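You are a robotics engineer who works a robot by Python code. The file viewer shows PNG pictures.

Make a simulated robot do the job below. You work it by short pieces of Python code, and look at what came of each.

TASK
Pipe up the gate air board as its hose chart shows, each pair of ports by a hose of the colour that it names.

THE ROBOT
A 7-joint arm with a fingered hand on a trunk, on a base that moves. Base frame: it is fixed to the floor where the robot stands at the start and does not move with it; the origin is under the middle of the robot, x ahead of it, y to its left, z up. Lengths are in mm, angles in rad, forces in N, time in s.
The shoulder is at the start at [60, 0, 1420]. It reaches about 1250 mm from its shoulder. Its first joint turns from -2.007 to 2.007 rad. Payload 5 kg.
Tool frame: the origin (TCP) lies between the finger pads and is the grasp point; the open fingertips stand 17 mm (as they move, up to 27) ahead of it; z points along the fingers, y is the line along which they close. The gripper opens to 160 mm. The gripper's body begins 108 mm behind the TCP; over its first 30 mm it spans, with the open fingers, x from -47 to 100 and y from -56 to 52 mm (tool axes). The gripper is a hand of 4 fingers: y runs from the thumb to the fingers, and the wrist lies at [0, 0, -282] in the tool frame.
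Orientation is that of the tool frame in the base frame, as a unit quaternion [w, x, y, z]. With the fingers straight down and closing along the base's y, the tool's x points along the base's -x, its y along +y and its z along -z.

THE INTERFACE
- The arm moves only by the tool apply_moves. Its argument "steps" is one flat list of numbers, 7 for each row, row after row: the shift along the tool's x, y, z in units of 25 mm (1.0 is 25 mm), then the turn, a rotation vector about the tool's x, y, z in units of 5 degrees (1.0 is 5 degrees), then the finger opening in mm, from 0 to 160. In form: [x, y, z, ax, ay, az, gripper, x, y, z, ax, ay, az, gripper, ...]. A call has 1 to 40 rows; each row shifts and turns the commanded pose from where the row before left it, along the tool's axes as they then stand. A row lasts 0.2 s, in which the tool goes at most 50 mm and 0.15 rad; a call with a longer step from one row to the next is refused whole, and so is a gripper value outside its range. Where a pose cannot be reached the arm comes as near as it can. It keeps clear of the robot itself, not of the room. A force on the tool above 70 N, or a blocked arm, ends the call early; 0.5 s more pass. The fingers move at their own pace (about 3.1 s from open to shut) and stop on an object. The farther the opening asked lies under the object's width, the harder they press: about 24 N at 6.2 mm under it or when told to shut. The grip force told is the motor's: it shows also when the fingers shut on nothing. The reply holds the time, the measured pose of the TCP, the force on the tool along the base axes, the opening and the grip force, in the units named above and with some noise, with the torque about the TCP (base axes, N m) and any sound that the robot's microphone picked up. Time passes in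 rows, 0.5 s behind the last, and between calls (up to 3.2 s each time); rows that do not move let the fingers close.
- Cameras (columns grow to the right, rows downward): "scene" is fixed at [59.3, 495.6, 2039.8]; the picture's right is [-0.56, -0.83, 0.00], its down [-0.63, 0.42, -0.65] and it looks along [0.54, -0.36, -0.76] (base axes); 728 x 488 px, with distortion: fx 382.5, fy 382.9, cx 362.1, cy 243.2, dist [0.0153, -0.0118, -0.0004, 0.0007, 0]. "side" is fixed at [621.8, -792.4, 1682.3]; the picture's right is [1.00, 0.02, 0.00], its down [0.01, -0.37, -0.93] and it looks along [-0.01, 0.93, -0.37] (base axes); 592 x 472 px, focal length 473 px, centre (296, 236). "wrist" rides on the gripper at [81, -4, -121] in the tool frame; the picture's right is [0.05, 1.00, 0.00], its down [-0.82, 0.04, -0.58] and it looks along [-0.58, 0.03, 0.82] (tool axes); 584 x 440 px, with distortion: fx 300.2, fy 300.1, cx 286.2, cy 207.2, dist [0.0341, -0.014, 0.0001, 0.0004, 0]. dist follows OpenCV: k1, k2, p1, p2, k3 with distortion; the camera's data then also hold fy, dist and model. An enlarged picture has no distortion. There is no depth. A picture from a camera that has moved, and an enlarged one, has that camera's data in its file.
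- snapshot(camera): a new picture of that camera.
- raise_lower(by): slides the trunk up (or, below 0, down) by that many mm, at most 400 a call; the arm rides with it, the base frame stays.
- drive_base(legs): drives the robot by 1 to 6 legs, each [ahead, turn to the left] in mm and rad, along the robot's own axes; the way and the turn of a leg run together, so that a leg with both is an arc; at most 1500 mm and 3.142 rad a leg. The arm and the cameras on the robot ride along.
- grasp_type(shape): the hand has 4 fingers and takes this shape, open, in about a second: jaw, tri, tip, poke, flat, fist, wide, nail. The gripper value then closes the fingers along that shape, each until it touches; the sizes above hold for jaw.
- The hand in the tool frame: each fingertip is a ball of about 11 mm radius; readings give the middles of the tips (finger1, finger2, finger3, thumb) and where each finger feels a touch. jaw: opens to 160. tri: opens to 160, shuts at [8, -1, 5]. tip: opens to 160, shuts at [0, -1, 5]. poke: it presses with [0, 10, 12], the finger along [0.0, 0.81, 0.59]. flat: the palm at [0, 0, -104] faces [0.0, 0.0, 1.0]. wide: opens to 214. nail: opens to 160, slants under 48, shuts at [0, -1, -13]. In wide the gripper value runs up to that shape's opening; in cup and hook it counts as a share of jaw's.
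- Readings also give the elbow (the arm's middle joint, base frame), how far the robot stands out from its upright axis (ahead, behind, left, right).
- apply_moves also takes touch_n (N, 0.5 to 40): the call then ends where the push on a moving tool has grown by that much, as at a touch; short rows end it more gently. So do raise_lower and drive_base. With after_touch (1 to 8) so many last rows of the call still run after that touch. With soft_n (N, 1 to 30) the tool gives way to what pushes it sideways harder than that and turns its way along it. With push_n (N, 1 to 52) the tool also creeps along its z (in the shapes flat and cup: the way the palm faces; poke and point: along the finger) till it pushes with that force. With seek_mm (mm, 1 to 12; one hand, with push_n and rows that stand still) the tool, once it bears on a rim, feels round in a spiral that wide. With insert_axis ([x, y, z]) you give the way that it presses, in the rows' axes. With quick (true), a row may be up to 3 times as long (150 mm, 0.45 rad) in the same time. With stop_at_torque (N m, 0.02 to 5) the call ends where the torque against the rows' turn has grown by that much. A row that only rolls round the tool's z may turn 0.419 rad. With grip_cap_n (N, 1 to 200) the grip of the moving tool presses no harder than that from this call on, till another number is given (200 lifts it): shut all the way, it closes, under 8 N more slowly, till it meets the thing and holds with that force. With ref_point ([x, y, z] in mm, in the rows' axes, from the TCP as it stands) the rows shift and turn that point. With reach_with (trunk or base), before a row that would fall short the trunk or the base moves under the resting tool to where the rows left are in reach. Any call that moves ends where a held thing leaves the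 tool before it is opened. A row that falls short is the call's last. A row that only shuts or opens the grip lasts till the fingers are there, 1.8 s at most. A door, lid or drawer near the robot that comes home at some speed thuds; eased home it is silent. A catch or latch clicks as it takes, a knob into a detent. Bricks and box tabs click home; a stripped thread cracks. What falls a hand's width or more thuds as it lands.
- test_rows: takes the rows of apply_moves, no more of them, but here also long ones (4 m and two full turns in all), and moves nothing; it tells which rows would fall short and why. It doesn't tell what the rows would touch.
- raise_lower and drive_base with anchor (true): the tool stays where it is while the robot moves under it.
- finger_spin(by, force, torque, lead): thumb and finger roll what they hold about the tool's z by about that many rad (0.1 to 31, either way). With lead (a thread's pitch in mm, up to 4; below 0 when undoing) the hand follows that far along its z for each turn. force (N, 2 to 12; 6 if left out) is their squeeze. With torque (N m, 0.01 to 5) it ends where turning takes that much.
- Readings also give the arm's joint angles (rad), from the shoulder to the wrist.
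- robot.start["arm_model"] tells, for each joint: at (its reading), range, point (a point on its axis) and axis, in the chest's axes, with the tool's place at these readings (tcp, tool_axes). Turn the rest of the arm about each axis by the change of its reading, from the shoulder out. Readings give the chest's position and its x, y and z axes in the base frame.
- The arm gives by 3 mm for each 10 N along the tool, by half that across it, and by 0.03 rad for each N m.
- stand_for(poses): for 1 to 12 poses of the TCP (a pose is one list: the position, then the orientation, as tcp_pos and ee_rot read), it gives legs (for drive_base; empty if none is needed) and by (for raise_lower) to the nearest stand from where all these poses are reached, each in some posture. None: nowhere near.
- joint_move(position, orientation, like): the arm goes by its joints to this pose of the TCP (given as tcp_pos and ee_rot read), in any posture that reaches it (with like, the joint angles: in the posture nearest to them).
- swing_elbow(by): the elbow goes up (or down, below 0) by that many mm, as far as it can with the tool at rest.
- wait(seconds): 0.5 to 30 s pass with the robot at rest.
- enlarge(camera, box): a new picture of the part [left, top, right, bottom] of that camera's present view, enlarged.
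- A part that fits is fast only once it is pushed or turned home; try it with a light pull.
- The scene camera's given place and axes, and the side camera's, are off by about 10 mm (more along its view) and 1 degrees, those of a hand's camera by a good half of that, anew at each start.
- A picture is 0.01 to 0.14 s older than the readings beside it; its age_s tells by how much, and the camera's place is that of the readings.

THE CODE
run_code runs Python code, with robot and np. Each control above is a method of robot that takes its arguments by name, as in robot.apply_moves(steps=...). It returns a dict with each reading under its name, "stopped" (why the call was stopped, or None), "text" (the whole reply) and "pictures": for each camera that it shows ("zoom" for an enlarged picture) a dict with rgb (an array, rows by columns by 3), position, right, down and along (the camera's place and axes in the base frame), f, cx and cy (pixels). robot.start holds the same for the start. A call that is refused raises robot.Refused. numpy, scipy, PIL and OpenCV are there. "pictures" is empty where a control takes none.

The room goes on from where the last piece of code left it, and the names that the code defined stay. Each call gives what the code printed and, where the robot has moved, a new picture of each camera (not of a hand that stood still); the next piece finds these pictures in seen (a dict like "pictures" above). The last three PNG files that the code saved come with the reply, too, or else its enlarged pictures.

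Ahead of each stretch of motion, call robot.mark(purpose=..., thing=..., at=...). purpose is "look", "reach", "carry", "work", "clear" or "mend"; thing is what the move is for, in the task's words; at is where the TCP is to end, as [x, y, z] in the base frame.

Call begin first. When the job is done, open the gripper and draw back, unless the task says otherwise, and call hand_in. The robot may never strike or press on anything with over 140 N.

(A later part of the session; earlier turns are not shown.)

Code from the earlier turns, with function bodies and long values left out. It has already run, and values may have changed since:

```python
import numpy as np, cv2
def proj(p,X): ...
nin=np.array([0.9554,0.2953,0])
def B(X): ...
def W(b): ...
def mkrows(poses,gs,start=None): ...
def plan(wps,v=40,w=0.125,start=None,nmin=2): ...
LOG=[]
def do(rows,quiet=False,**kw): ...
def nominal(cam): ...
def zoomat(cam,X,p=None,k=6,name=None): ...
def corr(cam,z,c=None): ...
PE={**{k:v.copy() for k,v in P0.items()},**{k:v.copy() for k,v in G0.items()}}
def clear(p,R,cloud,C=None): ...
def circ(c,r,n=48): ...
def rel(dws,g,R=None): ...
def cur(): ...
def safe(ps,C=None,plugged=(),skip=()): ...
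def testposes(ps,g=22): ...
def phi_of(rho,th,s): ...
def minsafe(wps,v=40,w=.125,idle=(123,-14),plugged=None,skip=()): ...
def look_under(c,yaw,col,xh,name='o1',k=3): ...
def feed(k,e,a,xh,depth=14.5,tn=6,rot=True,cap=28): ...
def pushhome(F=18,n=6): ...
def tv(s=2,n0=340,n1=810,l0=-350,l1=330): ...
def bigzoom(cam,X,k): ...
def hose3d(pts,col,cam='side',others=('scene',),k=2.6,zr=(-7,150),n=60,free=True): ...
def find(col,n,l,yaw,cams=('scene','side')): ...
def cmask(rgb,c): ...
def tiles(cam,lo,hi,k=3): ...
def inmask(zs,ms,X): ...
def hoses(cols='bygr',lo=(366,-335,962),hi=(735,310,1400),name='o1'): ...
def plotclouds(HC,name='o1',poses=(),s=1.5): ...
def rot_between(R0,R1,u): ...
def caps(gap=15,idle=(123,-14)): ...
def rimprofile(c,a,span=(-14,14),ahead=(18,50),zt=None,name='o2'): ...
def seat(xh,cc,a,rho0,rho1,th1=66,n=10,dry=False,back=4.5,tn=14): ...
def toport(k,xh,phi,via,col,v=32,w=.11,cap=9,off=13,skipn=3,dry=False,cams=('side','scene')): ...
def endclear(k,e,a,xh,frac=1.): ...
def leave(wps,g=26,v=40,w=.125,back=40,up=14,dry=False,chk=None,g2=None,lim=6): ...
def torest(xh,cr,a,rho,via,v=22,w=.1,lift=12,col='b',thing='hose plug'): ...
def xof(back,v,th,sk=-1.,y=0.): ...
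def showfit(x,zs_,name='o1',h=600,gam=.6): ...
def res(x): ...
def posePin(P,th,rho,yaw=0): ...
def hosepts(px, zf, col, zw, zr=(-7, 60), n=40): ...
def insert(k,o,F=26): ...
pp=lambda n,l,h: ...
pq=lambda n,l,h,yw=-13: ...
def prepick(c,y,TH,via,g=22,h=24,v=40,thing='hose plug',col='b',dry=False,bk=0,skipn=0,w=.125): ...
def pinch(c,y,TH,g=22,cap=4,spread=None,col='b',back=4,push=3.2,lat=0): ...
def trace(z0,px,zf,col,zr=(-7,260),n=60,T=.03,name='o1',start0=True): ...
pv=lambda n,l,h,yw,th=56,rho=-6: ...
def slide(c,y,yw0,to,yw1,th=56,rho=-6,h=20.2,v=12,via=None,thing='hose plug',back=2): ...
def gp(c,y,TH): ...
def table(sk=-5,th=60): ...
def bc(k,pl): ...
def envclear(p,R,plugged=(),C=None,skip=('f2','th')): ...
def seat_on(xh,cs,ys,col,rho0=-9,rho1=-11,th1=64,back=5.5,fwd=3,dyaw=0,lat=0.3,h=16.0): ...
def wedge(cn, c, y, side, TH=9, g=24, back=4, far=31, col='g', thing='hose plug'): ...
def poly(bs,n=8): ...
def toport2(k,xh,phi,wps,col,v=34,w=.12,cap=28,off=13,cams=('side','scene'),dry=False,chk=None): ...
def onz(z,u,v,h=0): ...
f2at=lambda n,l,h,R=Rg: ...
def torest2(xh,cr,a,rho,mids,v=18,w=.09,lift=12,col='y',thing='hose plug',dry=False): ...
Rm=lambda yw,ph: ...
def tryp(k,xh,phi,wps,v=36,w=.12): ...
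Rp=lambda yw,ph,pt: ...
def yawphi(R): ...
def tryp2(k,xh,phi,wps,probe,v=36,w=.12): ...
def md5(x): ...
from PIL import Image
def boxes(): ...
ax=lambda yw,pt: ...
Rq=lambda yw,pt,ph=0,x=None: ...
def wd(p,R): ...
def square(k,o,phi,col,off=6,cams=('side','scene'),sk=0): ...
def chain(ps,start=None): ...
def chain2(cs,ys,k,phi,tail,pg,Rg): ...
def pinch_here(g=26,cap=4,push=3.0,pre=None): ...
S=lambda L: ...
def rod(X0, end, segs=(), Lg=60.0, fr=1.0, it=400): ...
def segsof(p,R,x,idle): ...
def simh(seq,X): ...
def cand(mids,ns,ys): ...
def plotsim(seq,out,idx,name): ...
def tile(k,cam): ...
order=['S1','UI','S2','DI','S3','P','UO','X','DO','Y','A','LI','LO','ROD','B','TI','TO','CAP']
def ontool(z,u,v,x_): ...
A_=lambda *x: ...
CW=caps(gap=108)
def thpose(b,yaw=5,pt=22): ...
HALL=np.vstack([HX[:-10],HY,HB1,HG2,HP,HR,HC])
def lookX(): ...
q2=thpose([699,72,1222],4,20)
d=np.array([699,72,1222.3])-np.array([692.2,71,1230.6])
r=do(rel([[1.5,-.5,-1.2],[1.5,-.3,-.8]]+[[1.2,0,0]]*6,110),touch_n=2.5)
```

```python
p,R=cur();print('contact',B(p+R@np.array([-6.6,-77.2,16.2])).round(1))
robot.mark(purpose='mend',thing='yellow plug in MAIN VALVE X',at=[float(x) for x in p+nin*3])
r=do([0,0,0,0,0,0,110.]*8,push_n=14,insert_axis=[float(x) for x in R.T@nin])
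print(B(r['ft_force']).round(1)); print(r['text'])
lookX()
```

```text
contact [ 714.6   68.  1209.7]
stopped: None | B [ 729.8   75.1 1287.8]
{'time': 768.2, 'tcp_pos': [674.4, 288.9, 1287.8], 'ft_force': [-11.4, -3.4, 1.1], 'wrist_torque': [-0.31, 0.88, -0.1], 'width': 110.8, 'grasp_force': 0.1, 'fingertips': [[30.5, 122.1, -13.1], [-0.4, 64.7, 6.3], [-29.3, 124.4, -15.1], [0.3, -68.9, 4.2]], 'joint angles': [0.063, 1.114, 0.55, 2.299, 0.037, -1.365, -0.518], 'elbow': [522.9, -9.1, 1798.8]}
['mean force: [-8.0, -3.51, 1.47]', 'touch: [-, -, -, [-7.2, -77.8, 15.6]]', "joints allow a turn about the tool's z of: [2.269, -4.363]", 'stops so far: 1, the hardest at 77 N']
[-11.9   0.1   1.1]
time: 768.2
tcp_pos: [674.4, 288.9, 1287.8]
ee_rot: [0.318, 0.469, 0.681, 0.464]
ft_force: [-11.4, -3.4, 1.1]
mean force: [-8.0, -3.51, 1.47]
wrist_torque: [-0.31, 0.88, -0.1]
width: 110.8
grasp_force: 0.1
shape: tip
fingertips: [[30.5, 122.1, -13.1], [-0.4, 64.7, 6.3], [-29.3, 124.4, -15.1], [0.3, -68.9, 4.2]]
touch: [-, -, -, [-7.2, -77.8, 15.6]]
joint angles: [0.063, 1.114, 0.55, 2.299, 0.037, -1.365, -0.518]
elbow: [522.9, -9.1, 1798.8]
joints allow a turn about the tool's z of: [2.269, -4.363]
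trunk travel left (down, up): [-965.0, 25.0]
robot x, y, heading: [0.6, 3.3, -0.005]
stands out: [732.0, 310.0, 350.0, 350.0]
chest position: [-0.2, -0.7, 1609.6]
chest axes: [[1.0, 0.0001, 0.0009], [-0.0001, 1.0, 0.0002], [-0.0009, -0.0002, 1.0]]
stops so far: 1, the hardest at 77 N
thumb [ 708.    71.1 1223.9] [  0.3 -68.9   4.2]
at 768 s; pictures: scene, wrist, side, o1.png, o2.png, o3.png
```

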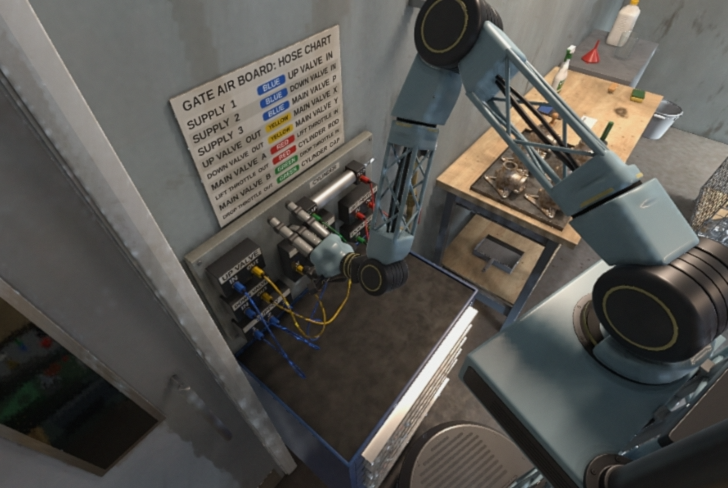

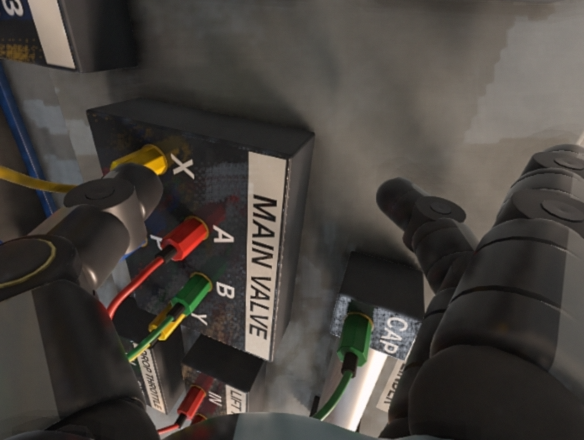

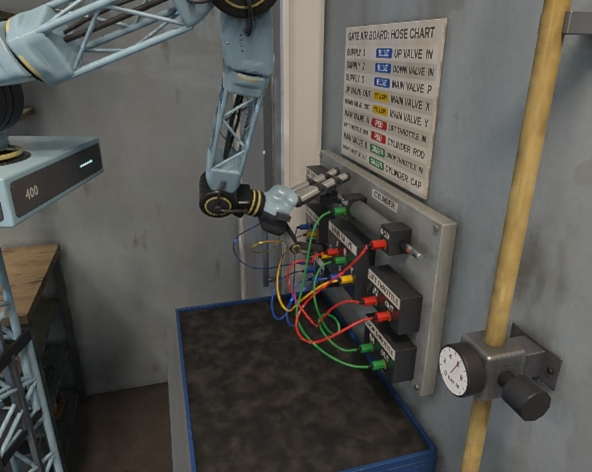

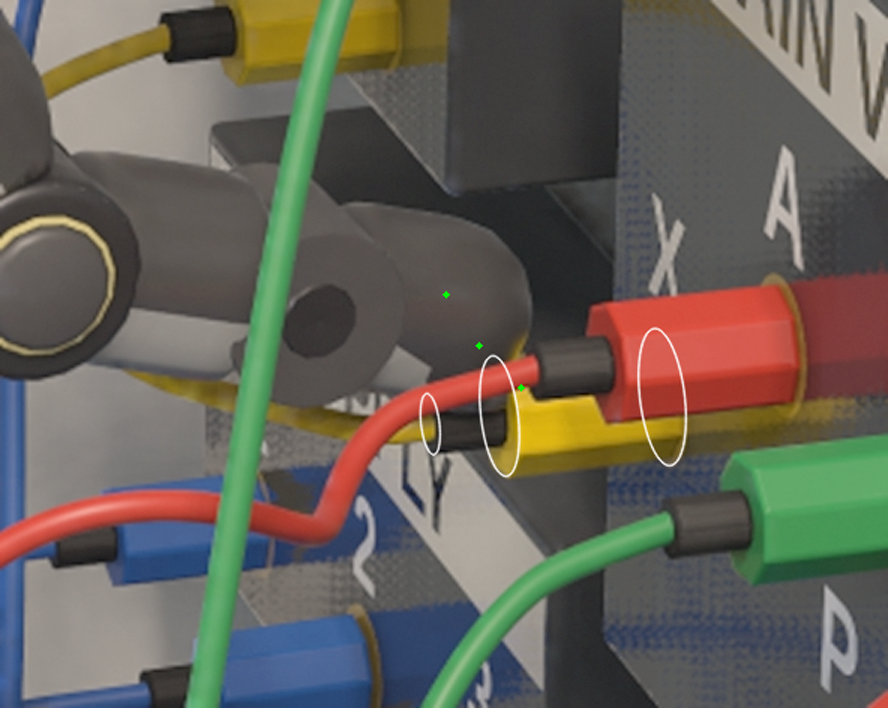

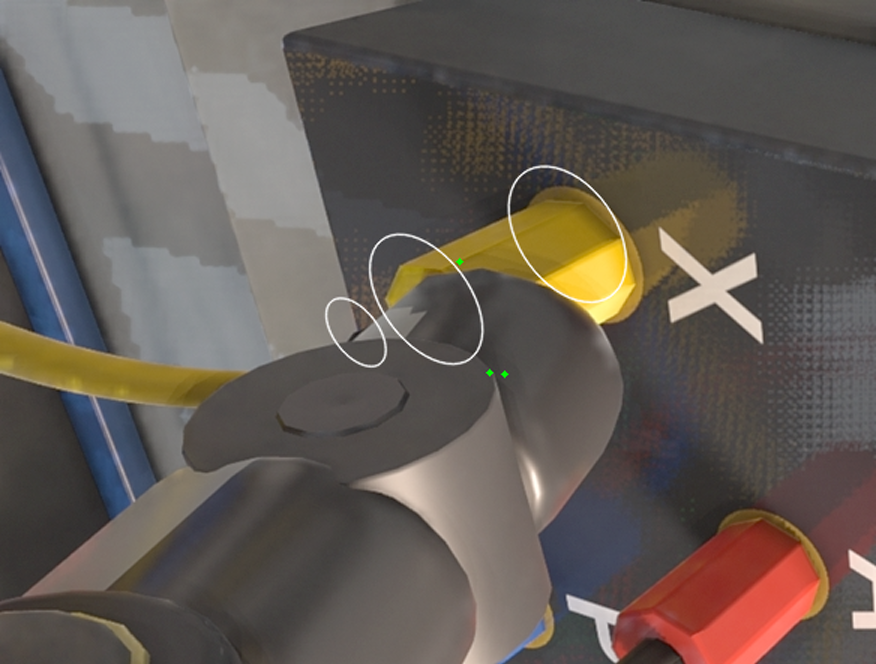

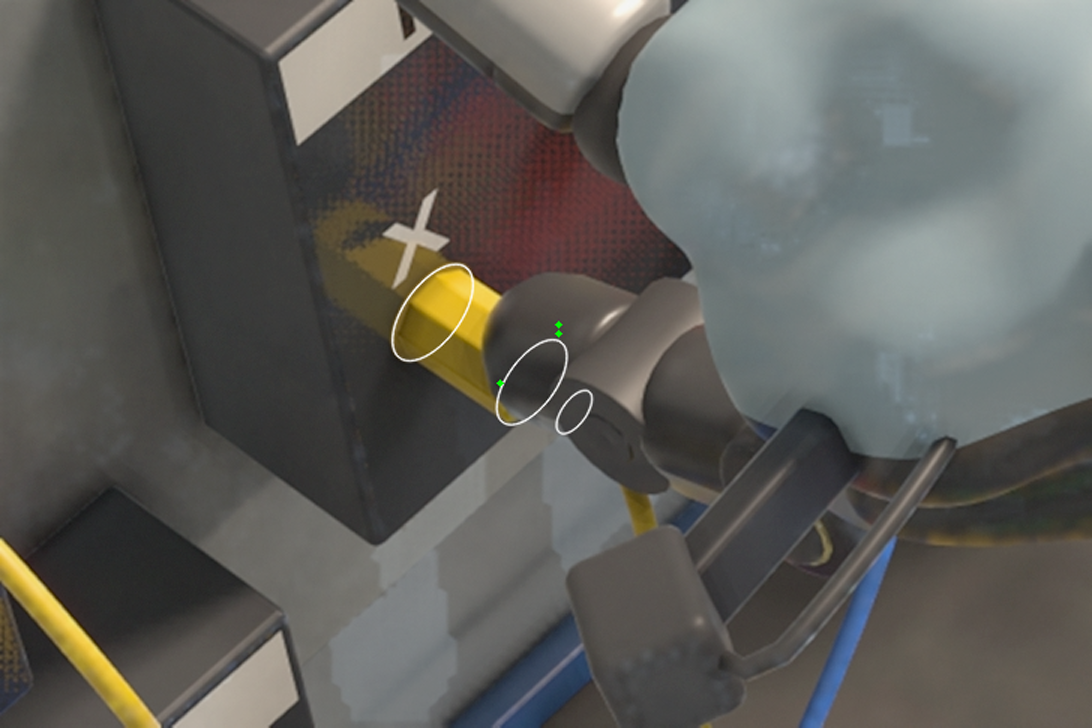

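```python
for i,r_ in enumerate(LOG):
    t=r_['text']
    if 'snap' in t or 'pop' in t or 'click' in t:
        s=[l for l in t.split('\n') if 'snap' in l or 'pop' in l or 'click' in l]
        pr=LOG[i-1]
        print(i,r_['time'],B(r_['tcp_pos']).round(1),B(r_['ft_force']).round(1),s,'| prev',B(pr['tcp_pos']).round(1),B(pr['ft_force']).round(1))
```

```text
47 126.5 [ 718.9  254.5 1107.9] [-11.6  -1.2  -0.1] ['heard: snap'] | prev [ 712.5  255.2 1107.2] [-1.8 -0.2  0.7]
58 154.3 [ 719.9  197.2 1106.9] [-14.   -0.5   0. ] ['heard: snap'] | prev [ 714.1  195.8 1107.1] [-1.7 -0.6 -0.3]
78 206.3 [ 718.7  255.2 1218.5] [-26.6   1.7  -4.1] ['heard: snap'] | prev [ 713.8  253.8 1219.3] [-17.4   0.8  -3.3]
103 274.4 [ 721.   255.  1326.8] [-23.7   1.1  -2.2] ['heard: snap'] | prev [ 715.3  253.3 1326.9] [-0.1  2.3  1.1]
118 313.5 [ 719.6    6.  1180.6] [-24.3  -1.1   3.7] ['heard: snap'] | prev [ 712.5    6.3 1179.8] [-0.6  1.3  1.1]
129 344.5 [ 718.5  140.2 1114.6] [-16.7  -4.5   2.1] ['heard: snap'] | prev [ 709.4  140.6 1113.7] [ 0.4 -1.5 -0.7]
144 378.7 [ 719.5  -72.  1209. ] [-19.5  -4.1   2.2] ['heard: snap'] | prev [ 711.1  -72.4 1209.5] [-1.6 -0.7  0.3]
154 408.8 [ 720.6  199.9 1217.1] [-24.1  -2.8  -2.3] ['heard: snap'] | prev [ 714.1  198.  1215.7] [-0.9  0.4  0.1]
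164 435.2 [ 719.7  -18.1 1234. ] [-23.    1.3  -3.9] ['heard: snap'] | prev [ 711.8  -19.1 1233.3] [-1.3 -0.  -0.1]
174 466.6 [ 720.8 -187.  1107.3] [-22.7   1.2   0.3] ['heard: snap'] | prev [ 715.5 -186.6 1107. ] [-1.2 -0.1  0.1]
186 505.1 [ 719.3   71.7 1207.5] [-20.8  -1.7   0. ] ['heard: snap'] | prev [ 711.5   71.6 1206.3] [-0.2 -0.8 -0.3]
204 556.0 [ 719.9  197.8 1327.5] [-24.4  -0.6   0.6] ['heard: snap'] | prev [ 716.3  195.4 1326.9] [ 1.5  0.7 -0.5]
205 558.5 [ 641.2  179.4 1422.7] [1.  0.1 0.5] ['heard: pop, thud'] | prev [ 719.9  197.8 1327.5] [-24.4  -0.6   0.6]
213 586.3 [ 722.5  193.5 1326.2] [-21.6  -0.5  -0.9] ['heard: snap'] | prev [ 713.3  192.6 1326. ] [-1.4 -0.1 -0.4]
223 613.6 [ 719.4   32.9 1232.7] [-10.3  -2.7  -2.9] ['heard: snap'] | prev [ 713.1   34.8 1233.7] [-1.4 -1.4 -2. ]
232 642.0 [ 721.6 -182.7 1214.5] [-18.6   1.7  -2.2] ['heard: snap'] | prev [ 715.5 -182.1 1214.6] [-1.5 -0.6  0.3]
248 676.7 [ 721.7 -245.2 1106.3] [-20.3   1.6  -2.7] ['heard: snap'] | prev [ 716.6 -245.2 1107.7] [-0.4 -0.8  0.7]
258 702.2 [ 721.4   -1.7 1346.6] [-18.2  -0.8  -4.5] ['heard: snap'] | prev [ 714.8   -2.8 1346.8] [-1.3 -0.1 -1.1]
267 729.1 [ 718.8 -245.6 1216.9] [-14.4   0.1  -4. ] ['heard: snap'] | prev [ 714.6 -245.3 1218.9] [-1.5  0.4 -1. ]
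276 755.4 [ 721.9 -202.6 1351.2] [-17.8   0.7   0.4] ['heard: snap'] | prev [ 716.8 -205.2 1349.5] [-1.1 -1.2  0. ]
at 768 s; pictures: none, as the robot has not moved
```

```python
p,R=cur();print('contact',B(p+R@np.array([-7.2,-77.8,15.6])).round(1))
r=do([0,0,0,0,0,0,110.]*8,push_n=22,insert_axis=[float(x) for x in R.T@nin])
print(B(r['ft_force']).round(1)); print([l for l in r['text'].split('\n') if 'heard' in l or 'touch' in l])
lookX()
```

```text
contact [ 715.9   64.1 1211.5]
stopped: None | B [ 732.5   74.2 1288.2]
{'time': 770.2, 'tcp_pos': [677.2, 288.8, 1288.2], 'ft_force': [-19.7, -7.6, 2.1], 'wrist_torque': [-0.63, 1.51, -0.15], 'width': 109.9, 'grasp_force': 0.1, 'fingertips': [[30.5, 122.1, -13.1], [-0.4, 64.7, 6.3], [-29.3, 124.4, -15.1], [0.1, -70.0, 3.7]], 'joint angles': [0.063, 1.098, 0.557, 2.293, 0.061, -1.325, -0.522], 'elbow': [523.4, -4.6, 1806.0]}
['mean force: [-17.16, -6.59, 2.43]', 'touch: [-, -, -, [-7.0, -77.5, 16.4]]', "joints allow a turn about the tool's z of: [2.269, -4.363]", 'stops so far: 1, the hardest at 77 N']
[-21.1  -1.4   2.1]
['touch: [-, -, -, [-7.0, -77.5, 16.4]]']
thumb [ 708.2   72.8 1222. ] [  0.1 -70.    3.7]
at 770 s; pictures: scene, wrist, side, o1.png, o2.png, o3.png
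```

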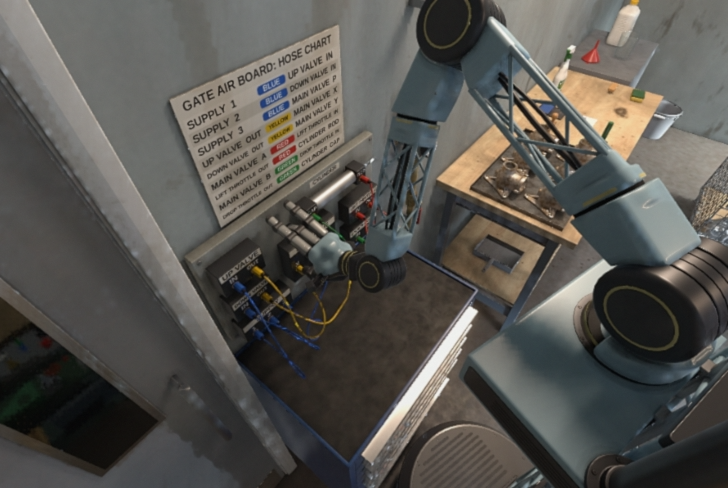

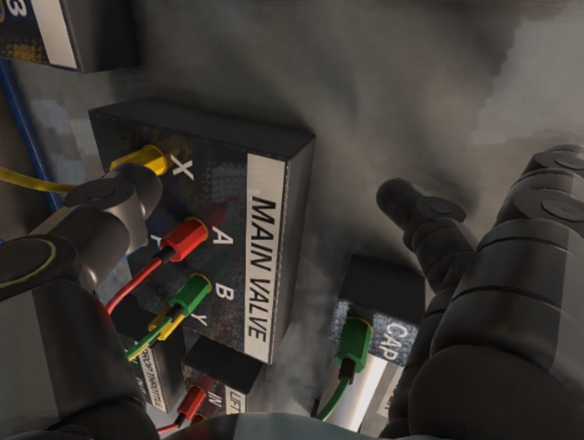

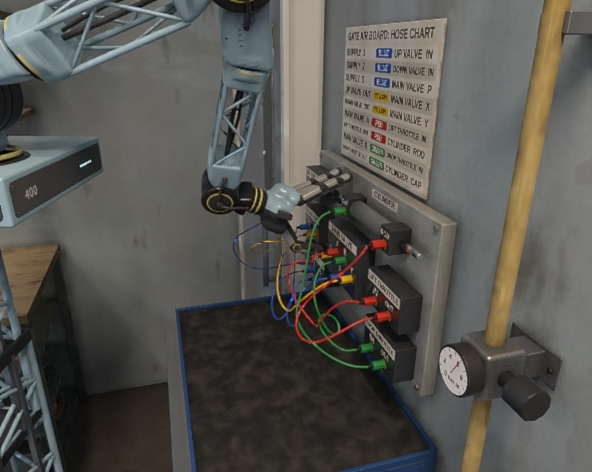

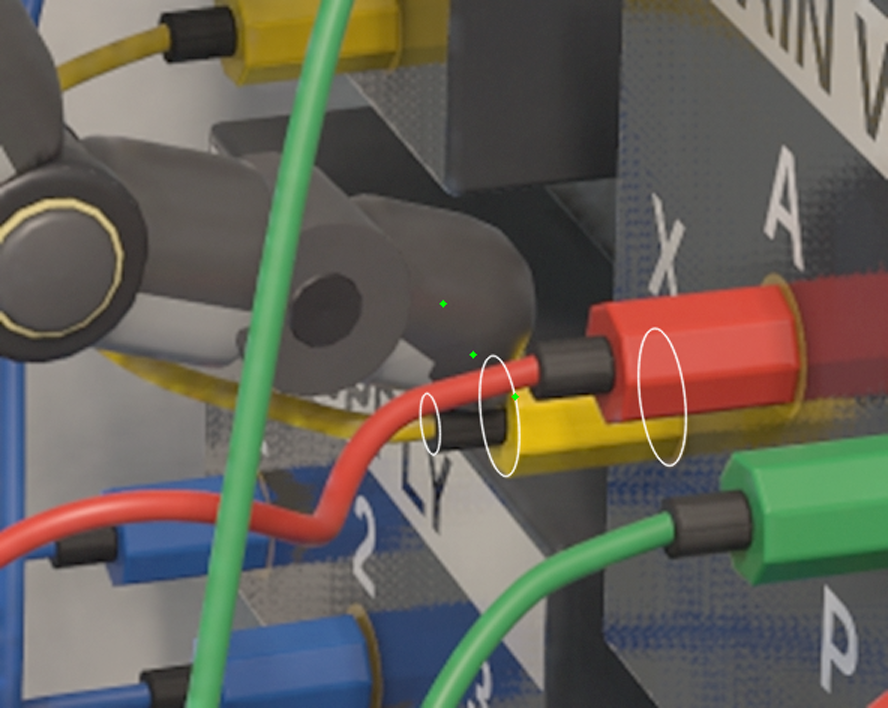

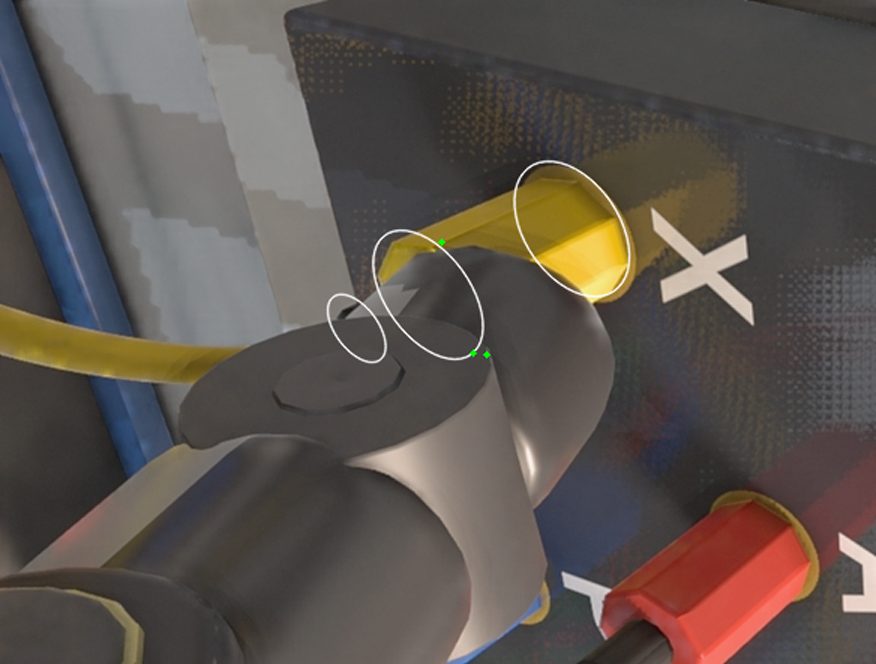

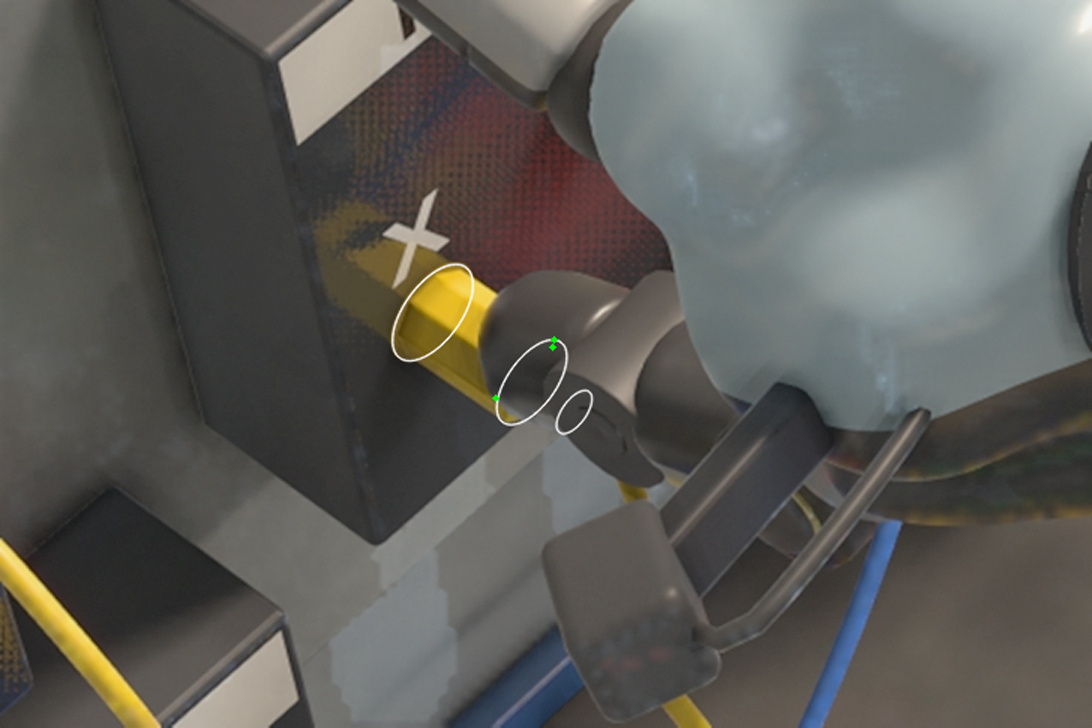

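```python
p,R=cur()
R0=thpose([700,72,1222],4,20)[1]
pc=p+nin*3.5   # commanded pose lies a little ahead while pressing
print(B(p).round(1),B(thpose([708,72.5,1221.5],4,20)[0]).round(1))
def tp(b,yaw,pt): return (W(b),thpose([0,0,0],yaw,pt)[1])
wp=[thpose([690,72,1229],4,20),thpose([662,66,1295],4,24),tp([590,50,1420],2,52)]
st=(W([736,74.5,1286.5]),R0)
ps=plan(wp,v=35,w=0.1,start=st)
for a,b in ps:
    c=clear(a,b,HALL,CW);k=min(c,key=c.get)
    print(B(a).round(0),round(wd(a,b)),k,c[k],safe([(a,b)],CW,plugged=order if not isinstance(order[0],(tuple,list)) else ()))
rows=mkrows(ps+[ps[-1]],[110]*(len(ps)+1),start=st)
print(robot.test_rows(steps=rows)['text'])
```

```text
[ 732.    74.  1287.9] [ 727.6   73.9 1287.8]
[ 726.   74. 1288.] 468 th 15.4 [(-0.1, 'th/X')]
[ 706.   73. 1299.] 445 th 16.7 [(16.1, 'th/X')]
[ 695.   70. 1334.] 418 th 48.6 [(45.8, 'th/A')]
[ 683.   67. 1363.] 397 th 73.5 [(58.9, 'f2/cap')]
[ 668.   64. 1381.] 383 th 73.7 [(58.6, 'th/CAP')]
[ 650.   60. 1397.] 374 th 84.1 [(67.4, 'th/CAP')]
[ 631.   57. 1410.] 369 th 102.5 [(85.6, 'th/CAP')]
[ 609.   53. 1418.] 367 f2 123.4 [(103.2, 'f2/cap')]
[ 595.   51. 1420.] 366 f2 125.1 [(110.0, 'f2/cap')]
[ 590.   50. 1420.] 365 f2 125.6 [(112.2, 'f2/cap')]
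every row is in reach
fingertips at the last pose, as now bent (base frame): [[629.0, 283.0, 1506.0], [607.0, 244.0, 1456.0], [649.0, 227.0, 1510.0], [506.0, 209.0, 1375.0]]
at 770 s; pictures: scene, wrist, side
```

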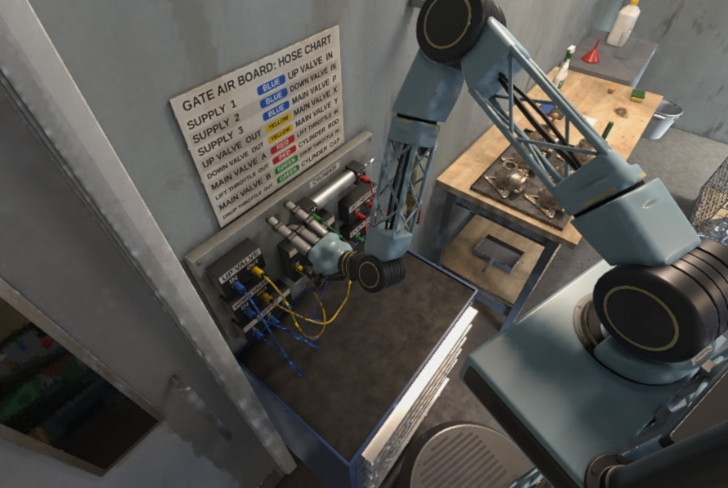

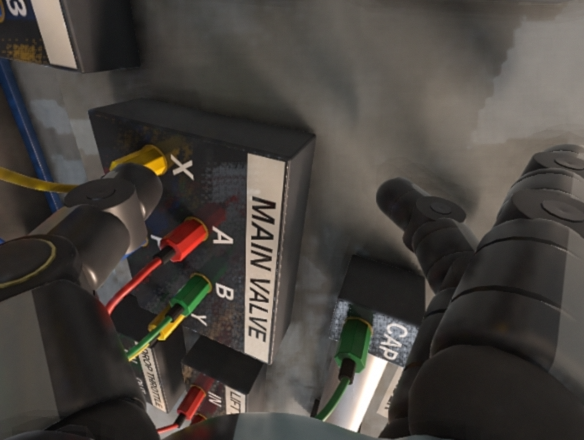

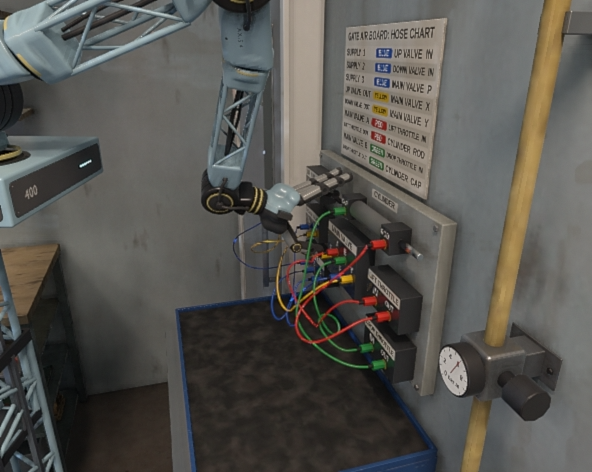

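```python
robot.mark(purpose='clear',thing='gate air board',at=[float(x) for x in wp[-1][0]])
ps2=[(W([731,74.3,1287]),R0),(W([722,74,1289]),R0)]+ps[1:]+[ps[-1]]
r=do(mkrows(ps2,[110]*len(ps2),start=st))
print([l for l in r['text'].split('\n') if 'heard' in l or 'touch' in l])
lookX()
```

```text
stopped: None | B [ 597.    50.5 1420.6]
{'time': 772.9, 'tcp_pos': [554.9, 225.9, 1420.6], 'ft_force': [0.0, 0.7, 0.1], 'wrist_torque': [-0.03, 0.01, 0.01], 'width': 109.8, 'grasp_force': 0.0, 'fingertips': [[29.8, 123.7, -13.5], [-0.1, 65.7, 6.0], [-29.3, 124.4, -15.1], [0.3, -67.7, 2.8]], 'joint angles': [0.166, 0.403, 0.698, 2.532, 0.656, -0.49, -0.634], 'elbow': [286.8, -10.5, 2056.8]}
["joints allow a turn about the tool's z of: [4.712, -4.887]", 'stops so far: 1, the hardest at 77 N']
[]
thumb [ 546.3   49.  1378.2] [  0.3 -67.7   2.8]
at 773 s; pictures: scene, wrist, side, o1.png, o2.png, o3.png
```

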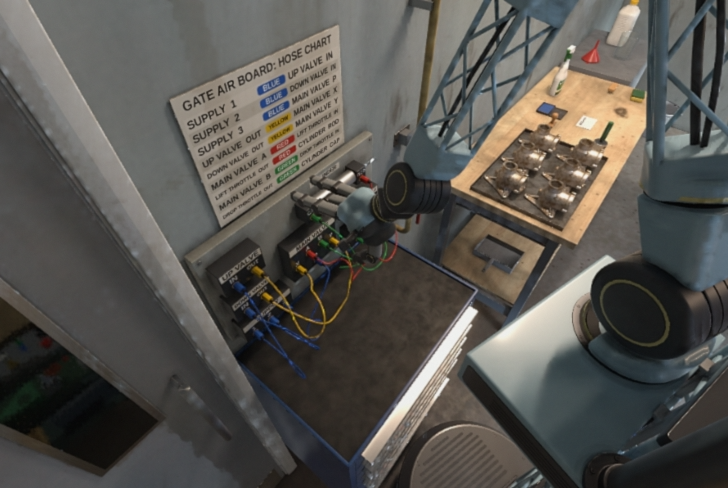

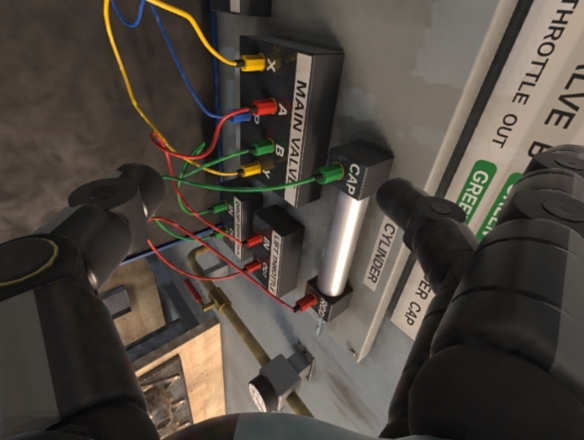

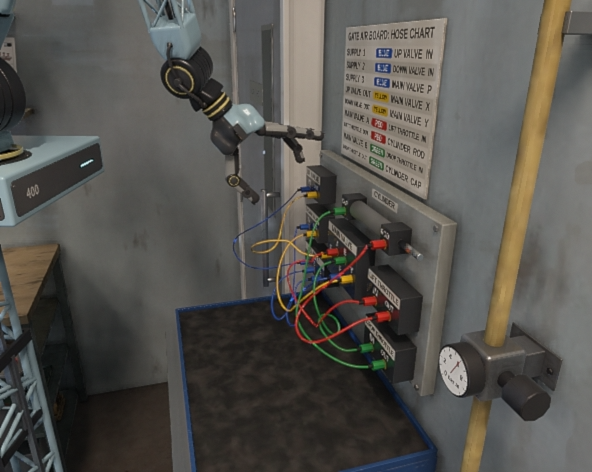

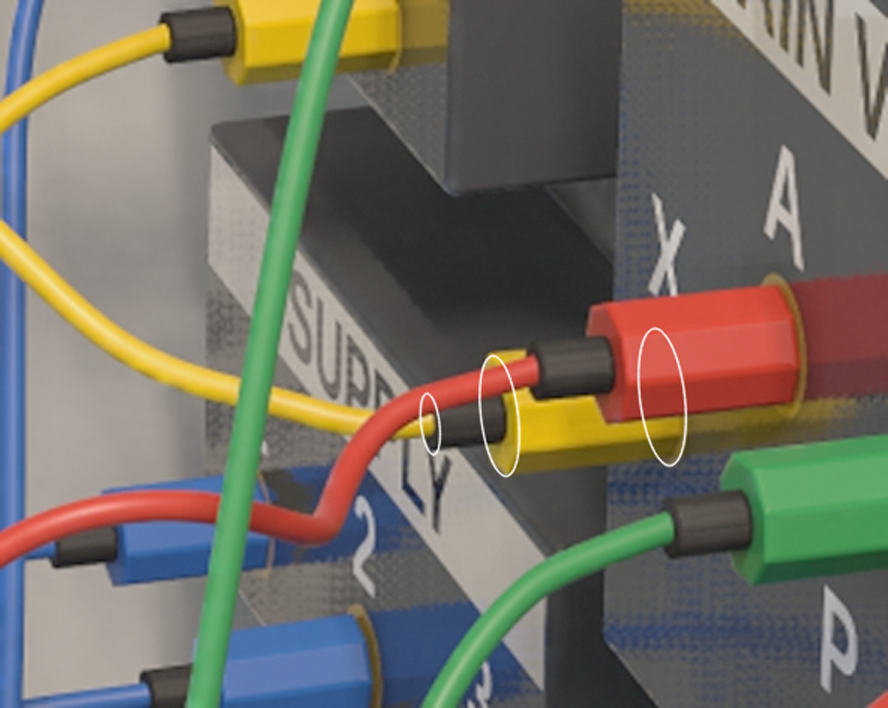

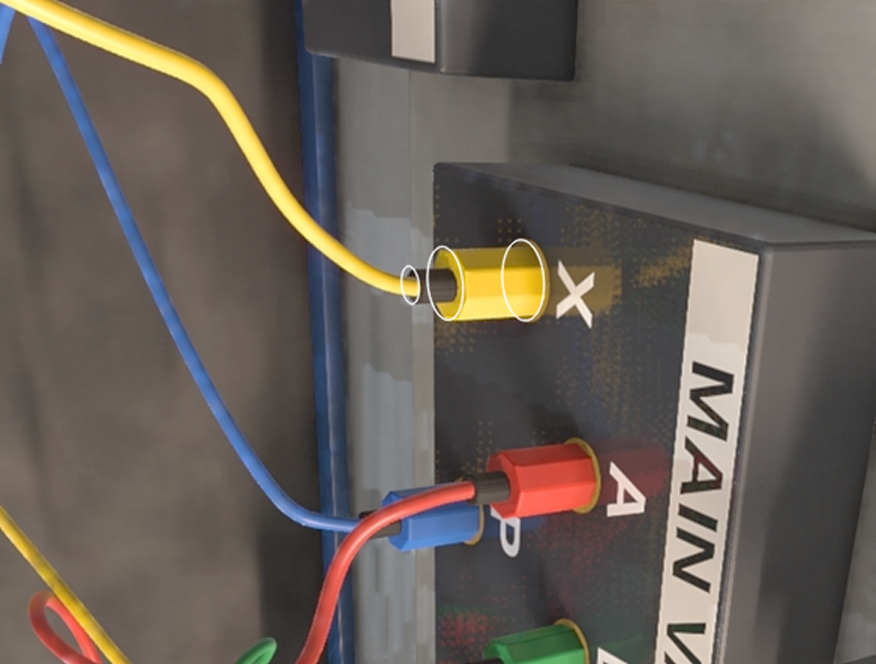

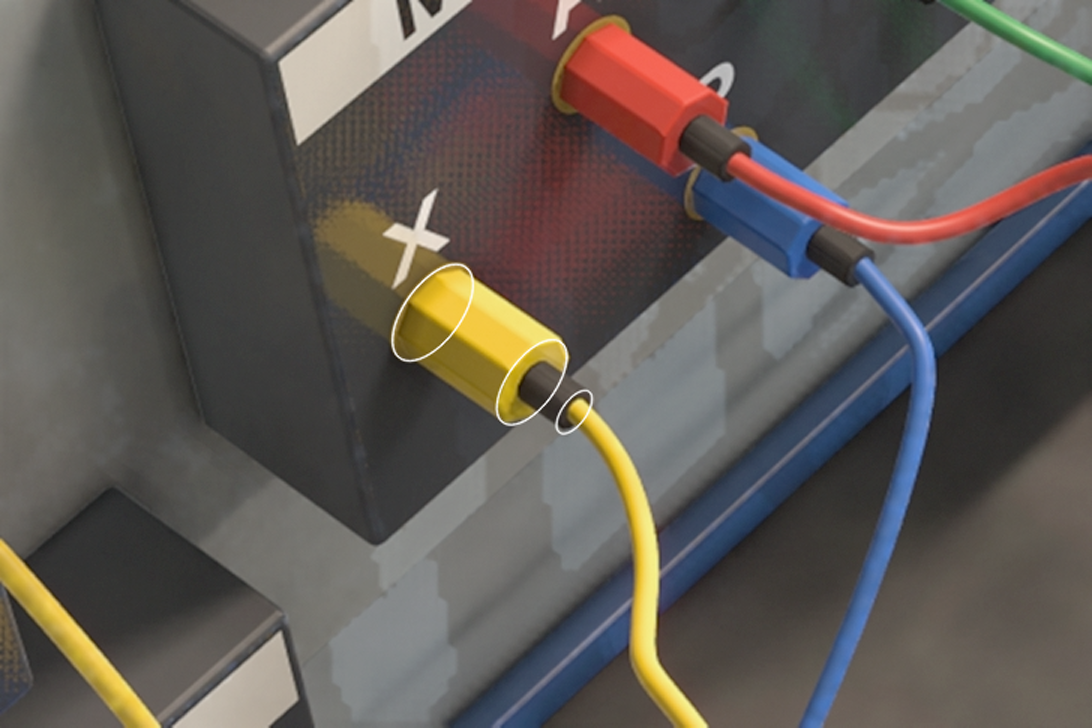

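```python
a=robot.enlarge(camera='side',box=[225,150,435,380])['pictures']['zoom']['rgb']
b=robot.enlarge(camera='scene',box=[195,205,385,385])['pictures']['zoom']['rgb']
c=robot.enlarge(camera='scene',box=[160,20,360,235])['pictures']['zoom']['rgb']
for n_,im in (('o1',a),('o2',b),('o3',c)):
    im=(255*(im/255.)**.75).astype(np.uint8)
    Image.fromarray(cv2.resize(im,None,fx=2,fy=2,interpolation=cv2.INTER_CUBIC)).save(n_+'.png')
```

```text
at 773 s; pictures: o1.png, o2.png, o3.png
```

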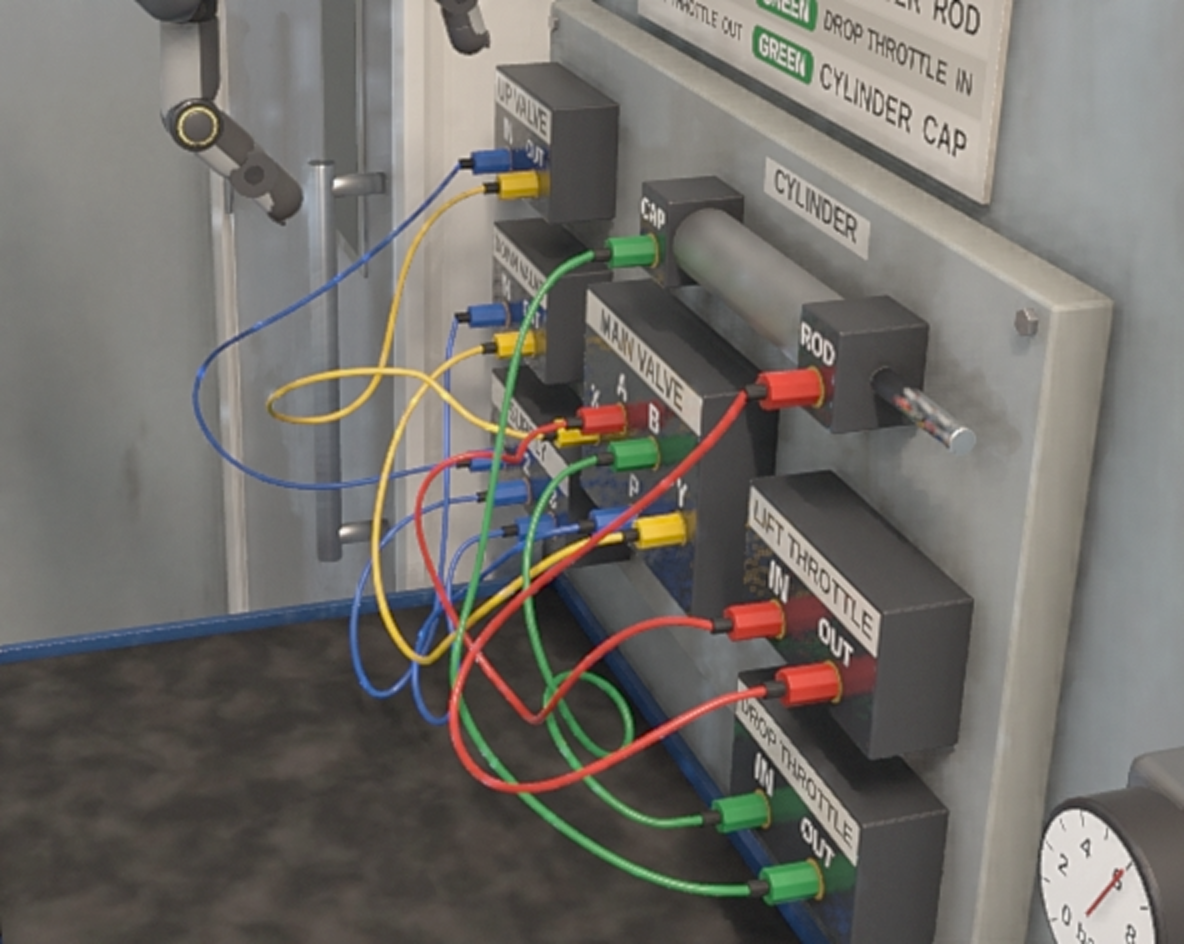

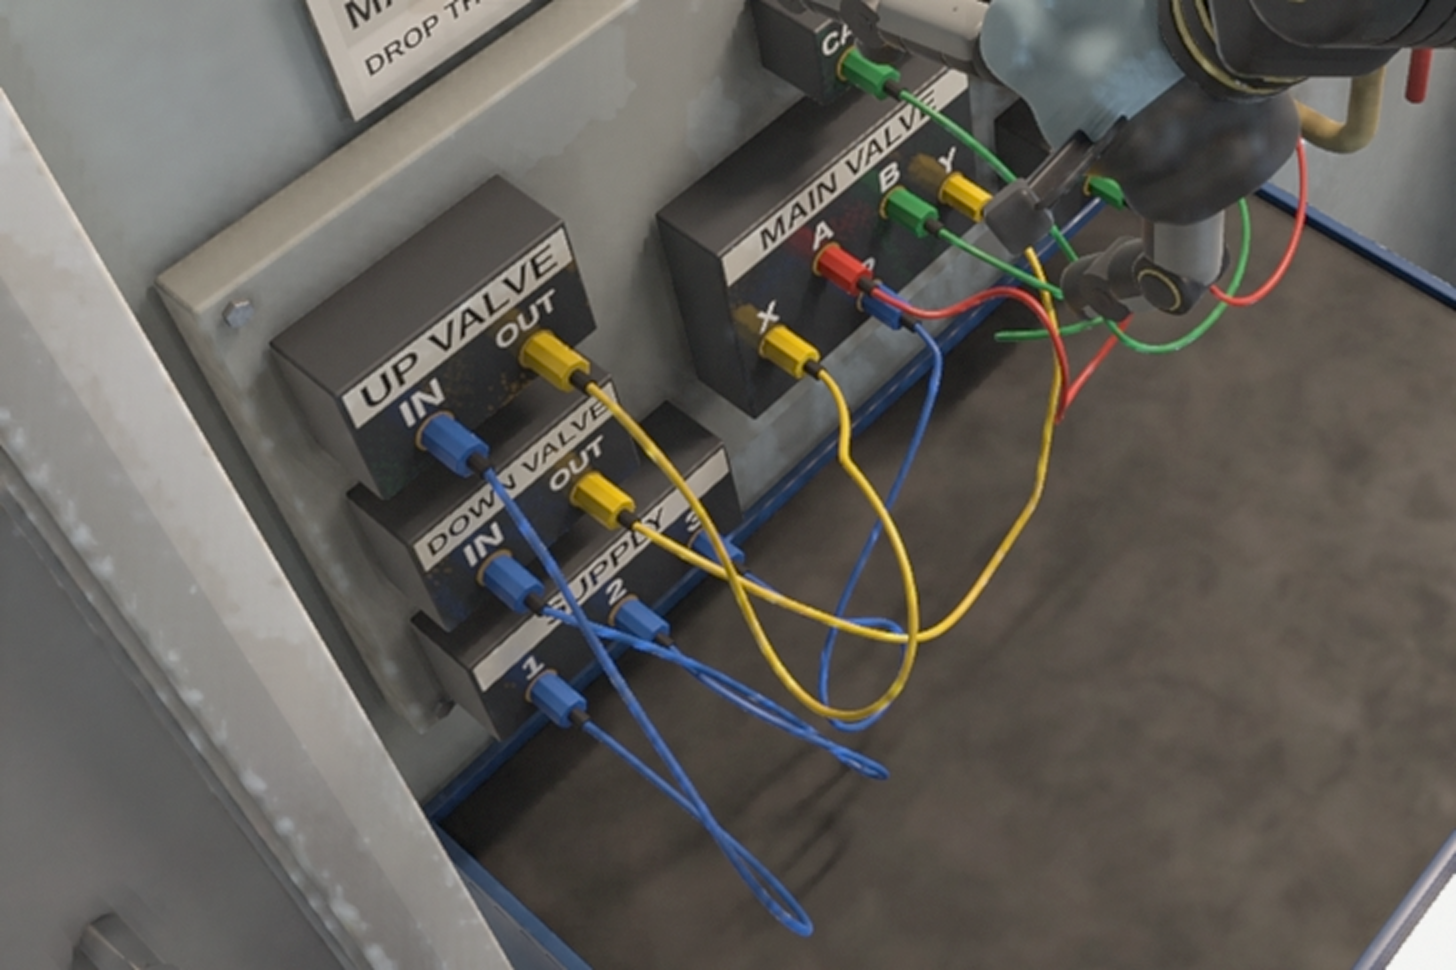

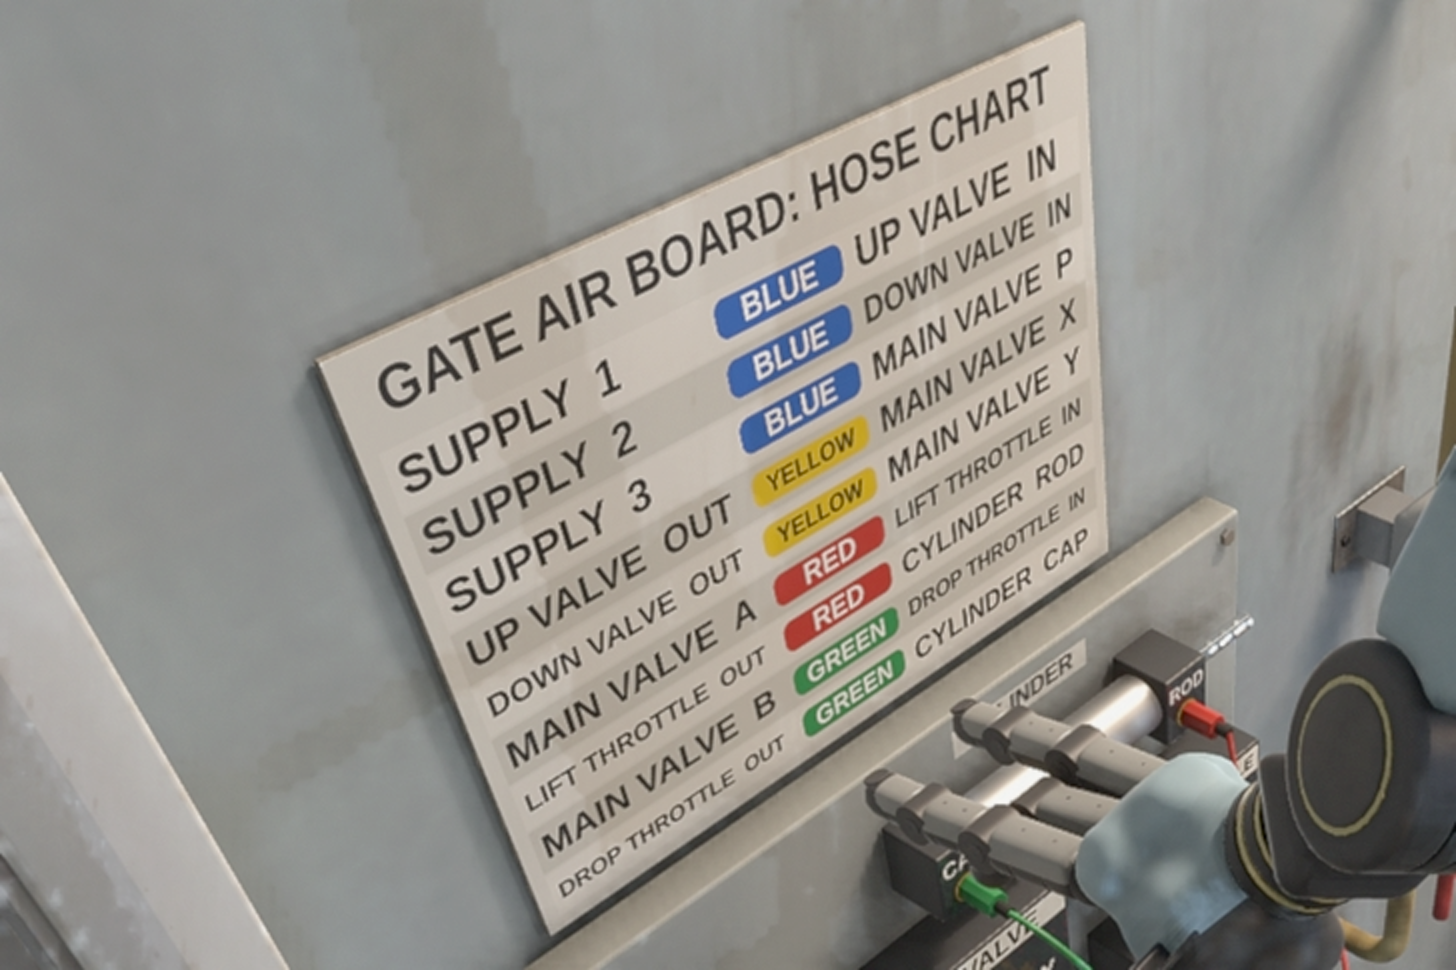

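```python
def tile2(k,cam,kk):
    z=zoomat(cam,PE[k]+W([-16,0,0]),corr(cam,nominal(cam)),k=kk)
    if z is None: return np.zeros((240,300,3),np.uint8)
    z=corr(cam,z);im=(255*(z['rgb']/255.)**.7).astype(np.uint8)
    for c_,r_ in ((PE[k],9.5),(PE[k]-nin*23.7,8.3),(PE[k]-nin*33.7,4.2)): cv2.polylines(im,[np.round((proj(z,circ(c_,r_))-.5)*16).astype(np.int32)],True,(255,255,255),1,cv2.LINE_AA,4)
    u=proj(z,PE[k]+W([-16,0,0]));h,w_=im.shape[:2]
    x0=int(np.clip(u[0]-150,0,w_-300));y0=int(np.clip(u[1]-120,0,h-240))
    t=im[y0:y0+240,x0:x0+300].copy();cv2.putText(t,k,(5,22),cv2.FONT_HERSHEY_SIMPLEX,.8,(0,255,255),2);return t
ks=list(PE.keys());print(ks)
for cam,kk,fn in (('side',12,'o1'),('scene',12,'o2')):
    T=[tile2(k,cam,kk) for k in ks]
    while len(T)%5: T.append(np.zeros_like(T[0]))
    Image.fromarray(np.vstack([np.hstack(T[i:i+5]) for i in range(0,len(T),5)])).save(fn+'.png')
```

```text
['UI', 'UO', 'DI', 'DO', 'S1', 'S2', 'S3', 'X', 'A', 'B', 'Y', 'P', 'CAP', 'ROD', 'LI', 'LO', 'TI', 'TO', 'r1a', 'r1b', 'y1a', 'y1b', 'y2a', 'y2b', 'g1a', 'g1b', 'b1a', 'b1b', 'b2a', 'b2b', 'b3a', 'b3b', 'r2a', 'r2b', 'g2a', 'g2b']
at 773 s; pictures: o1.png, o2.png
```

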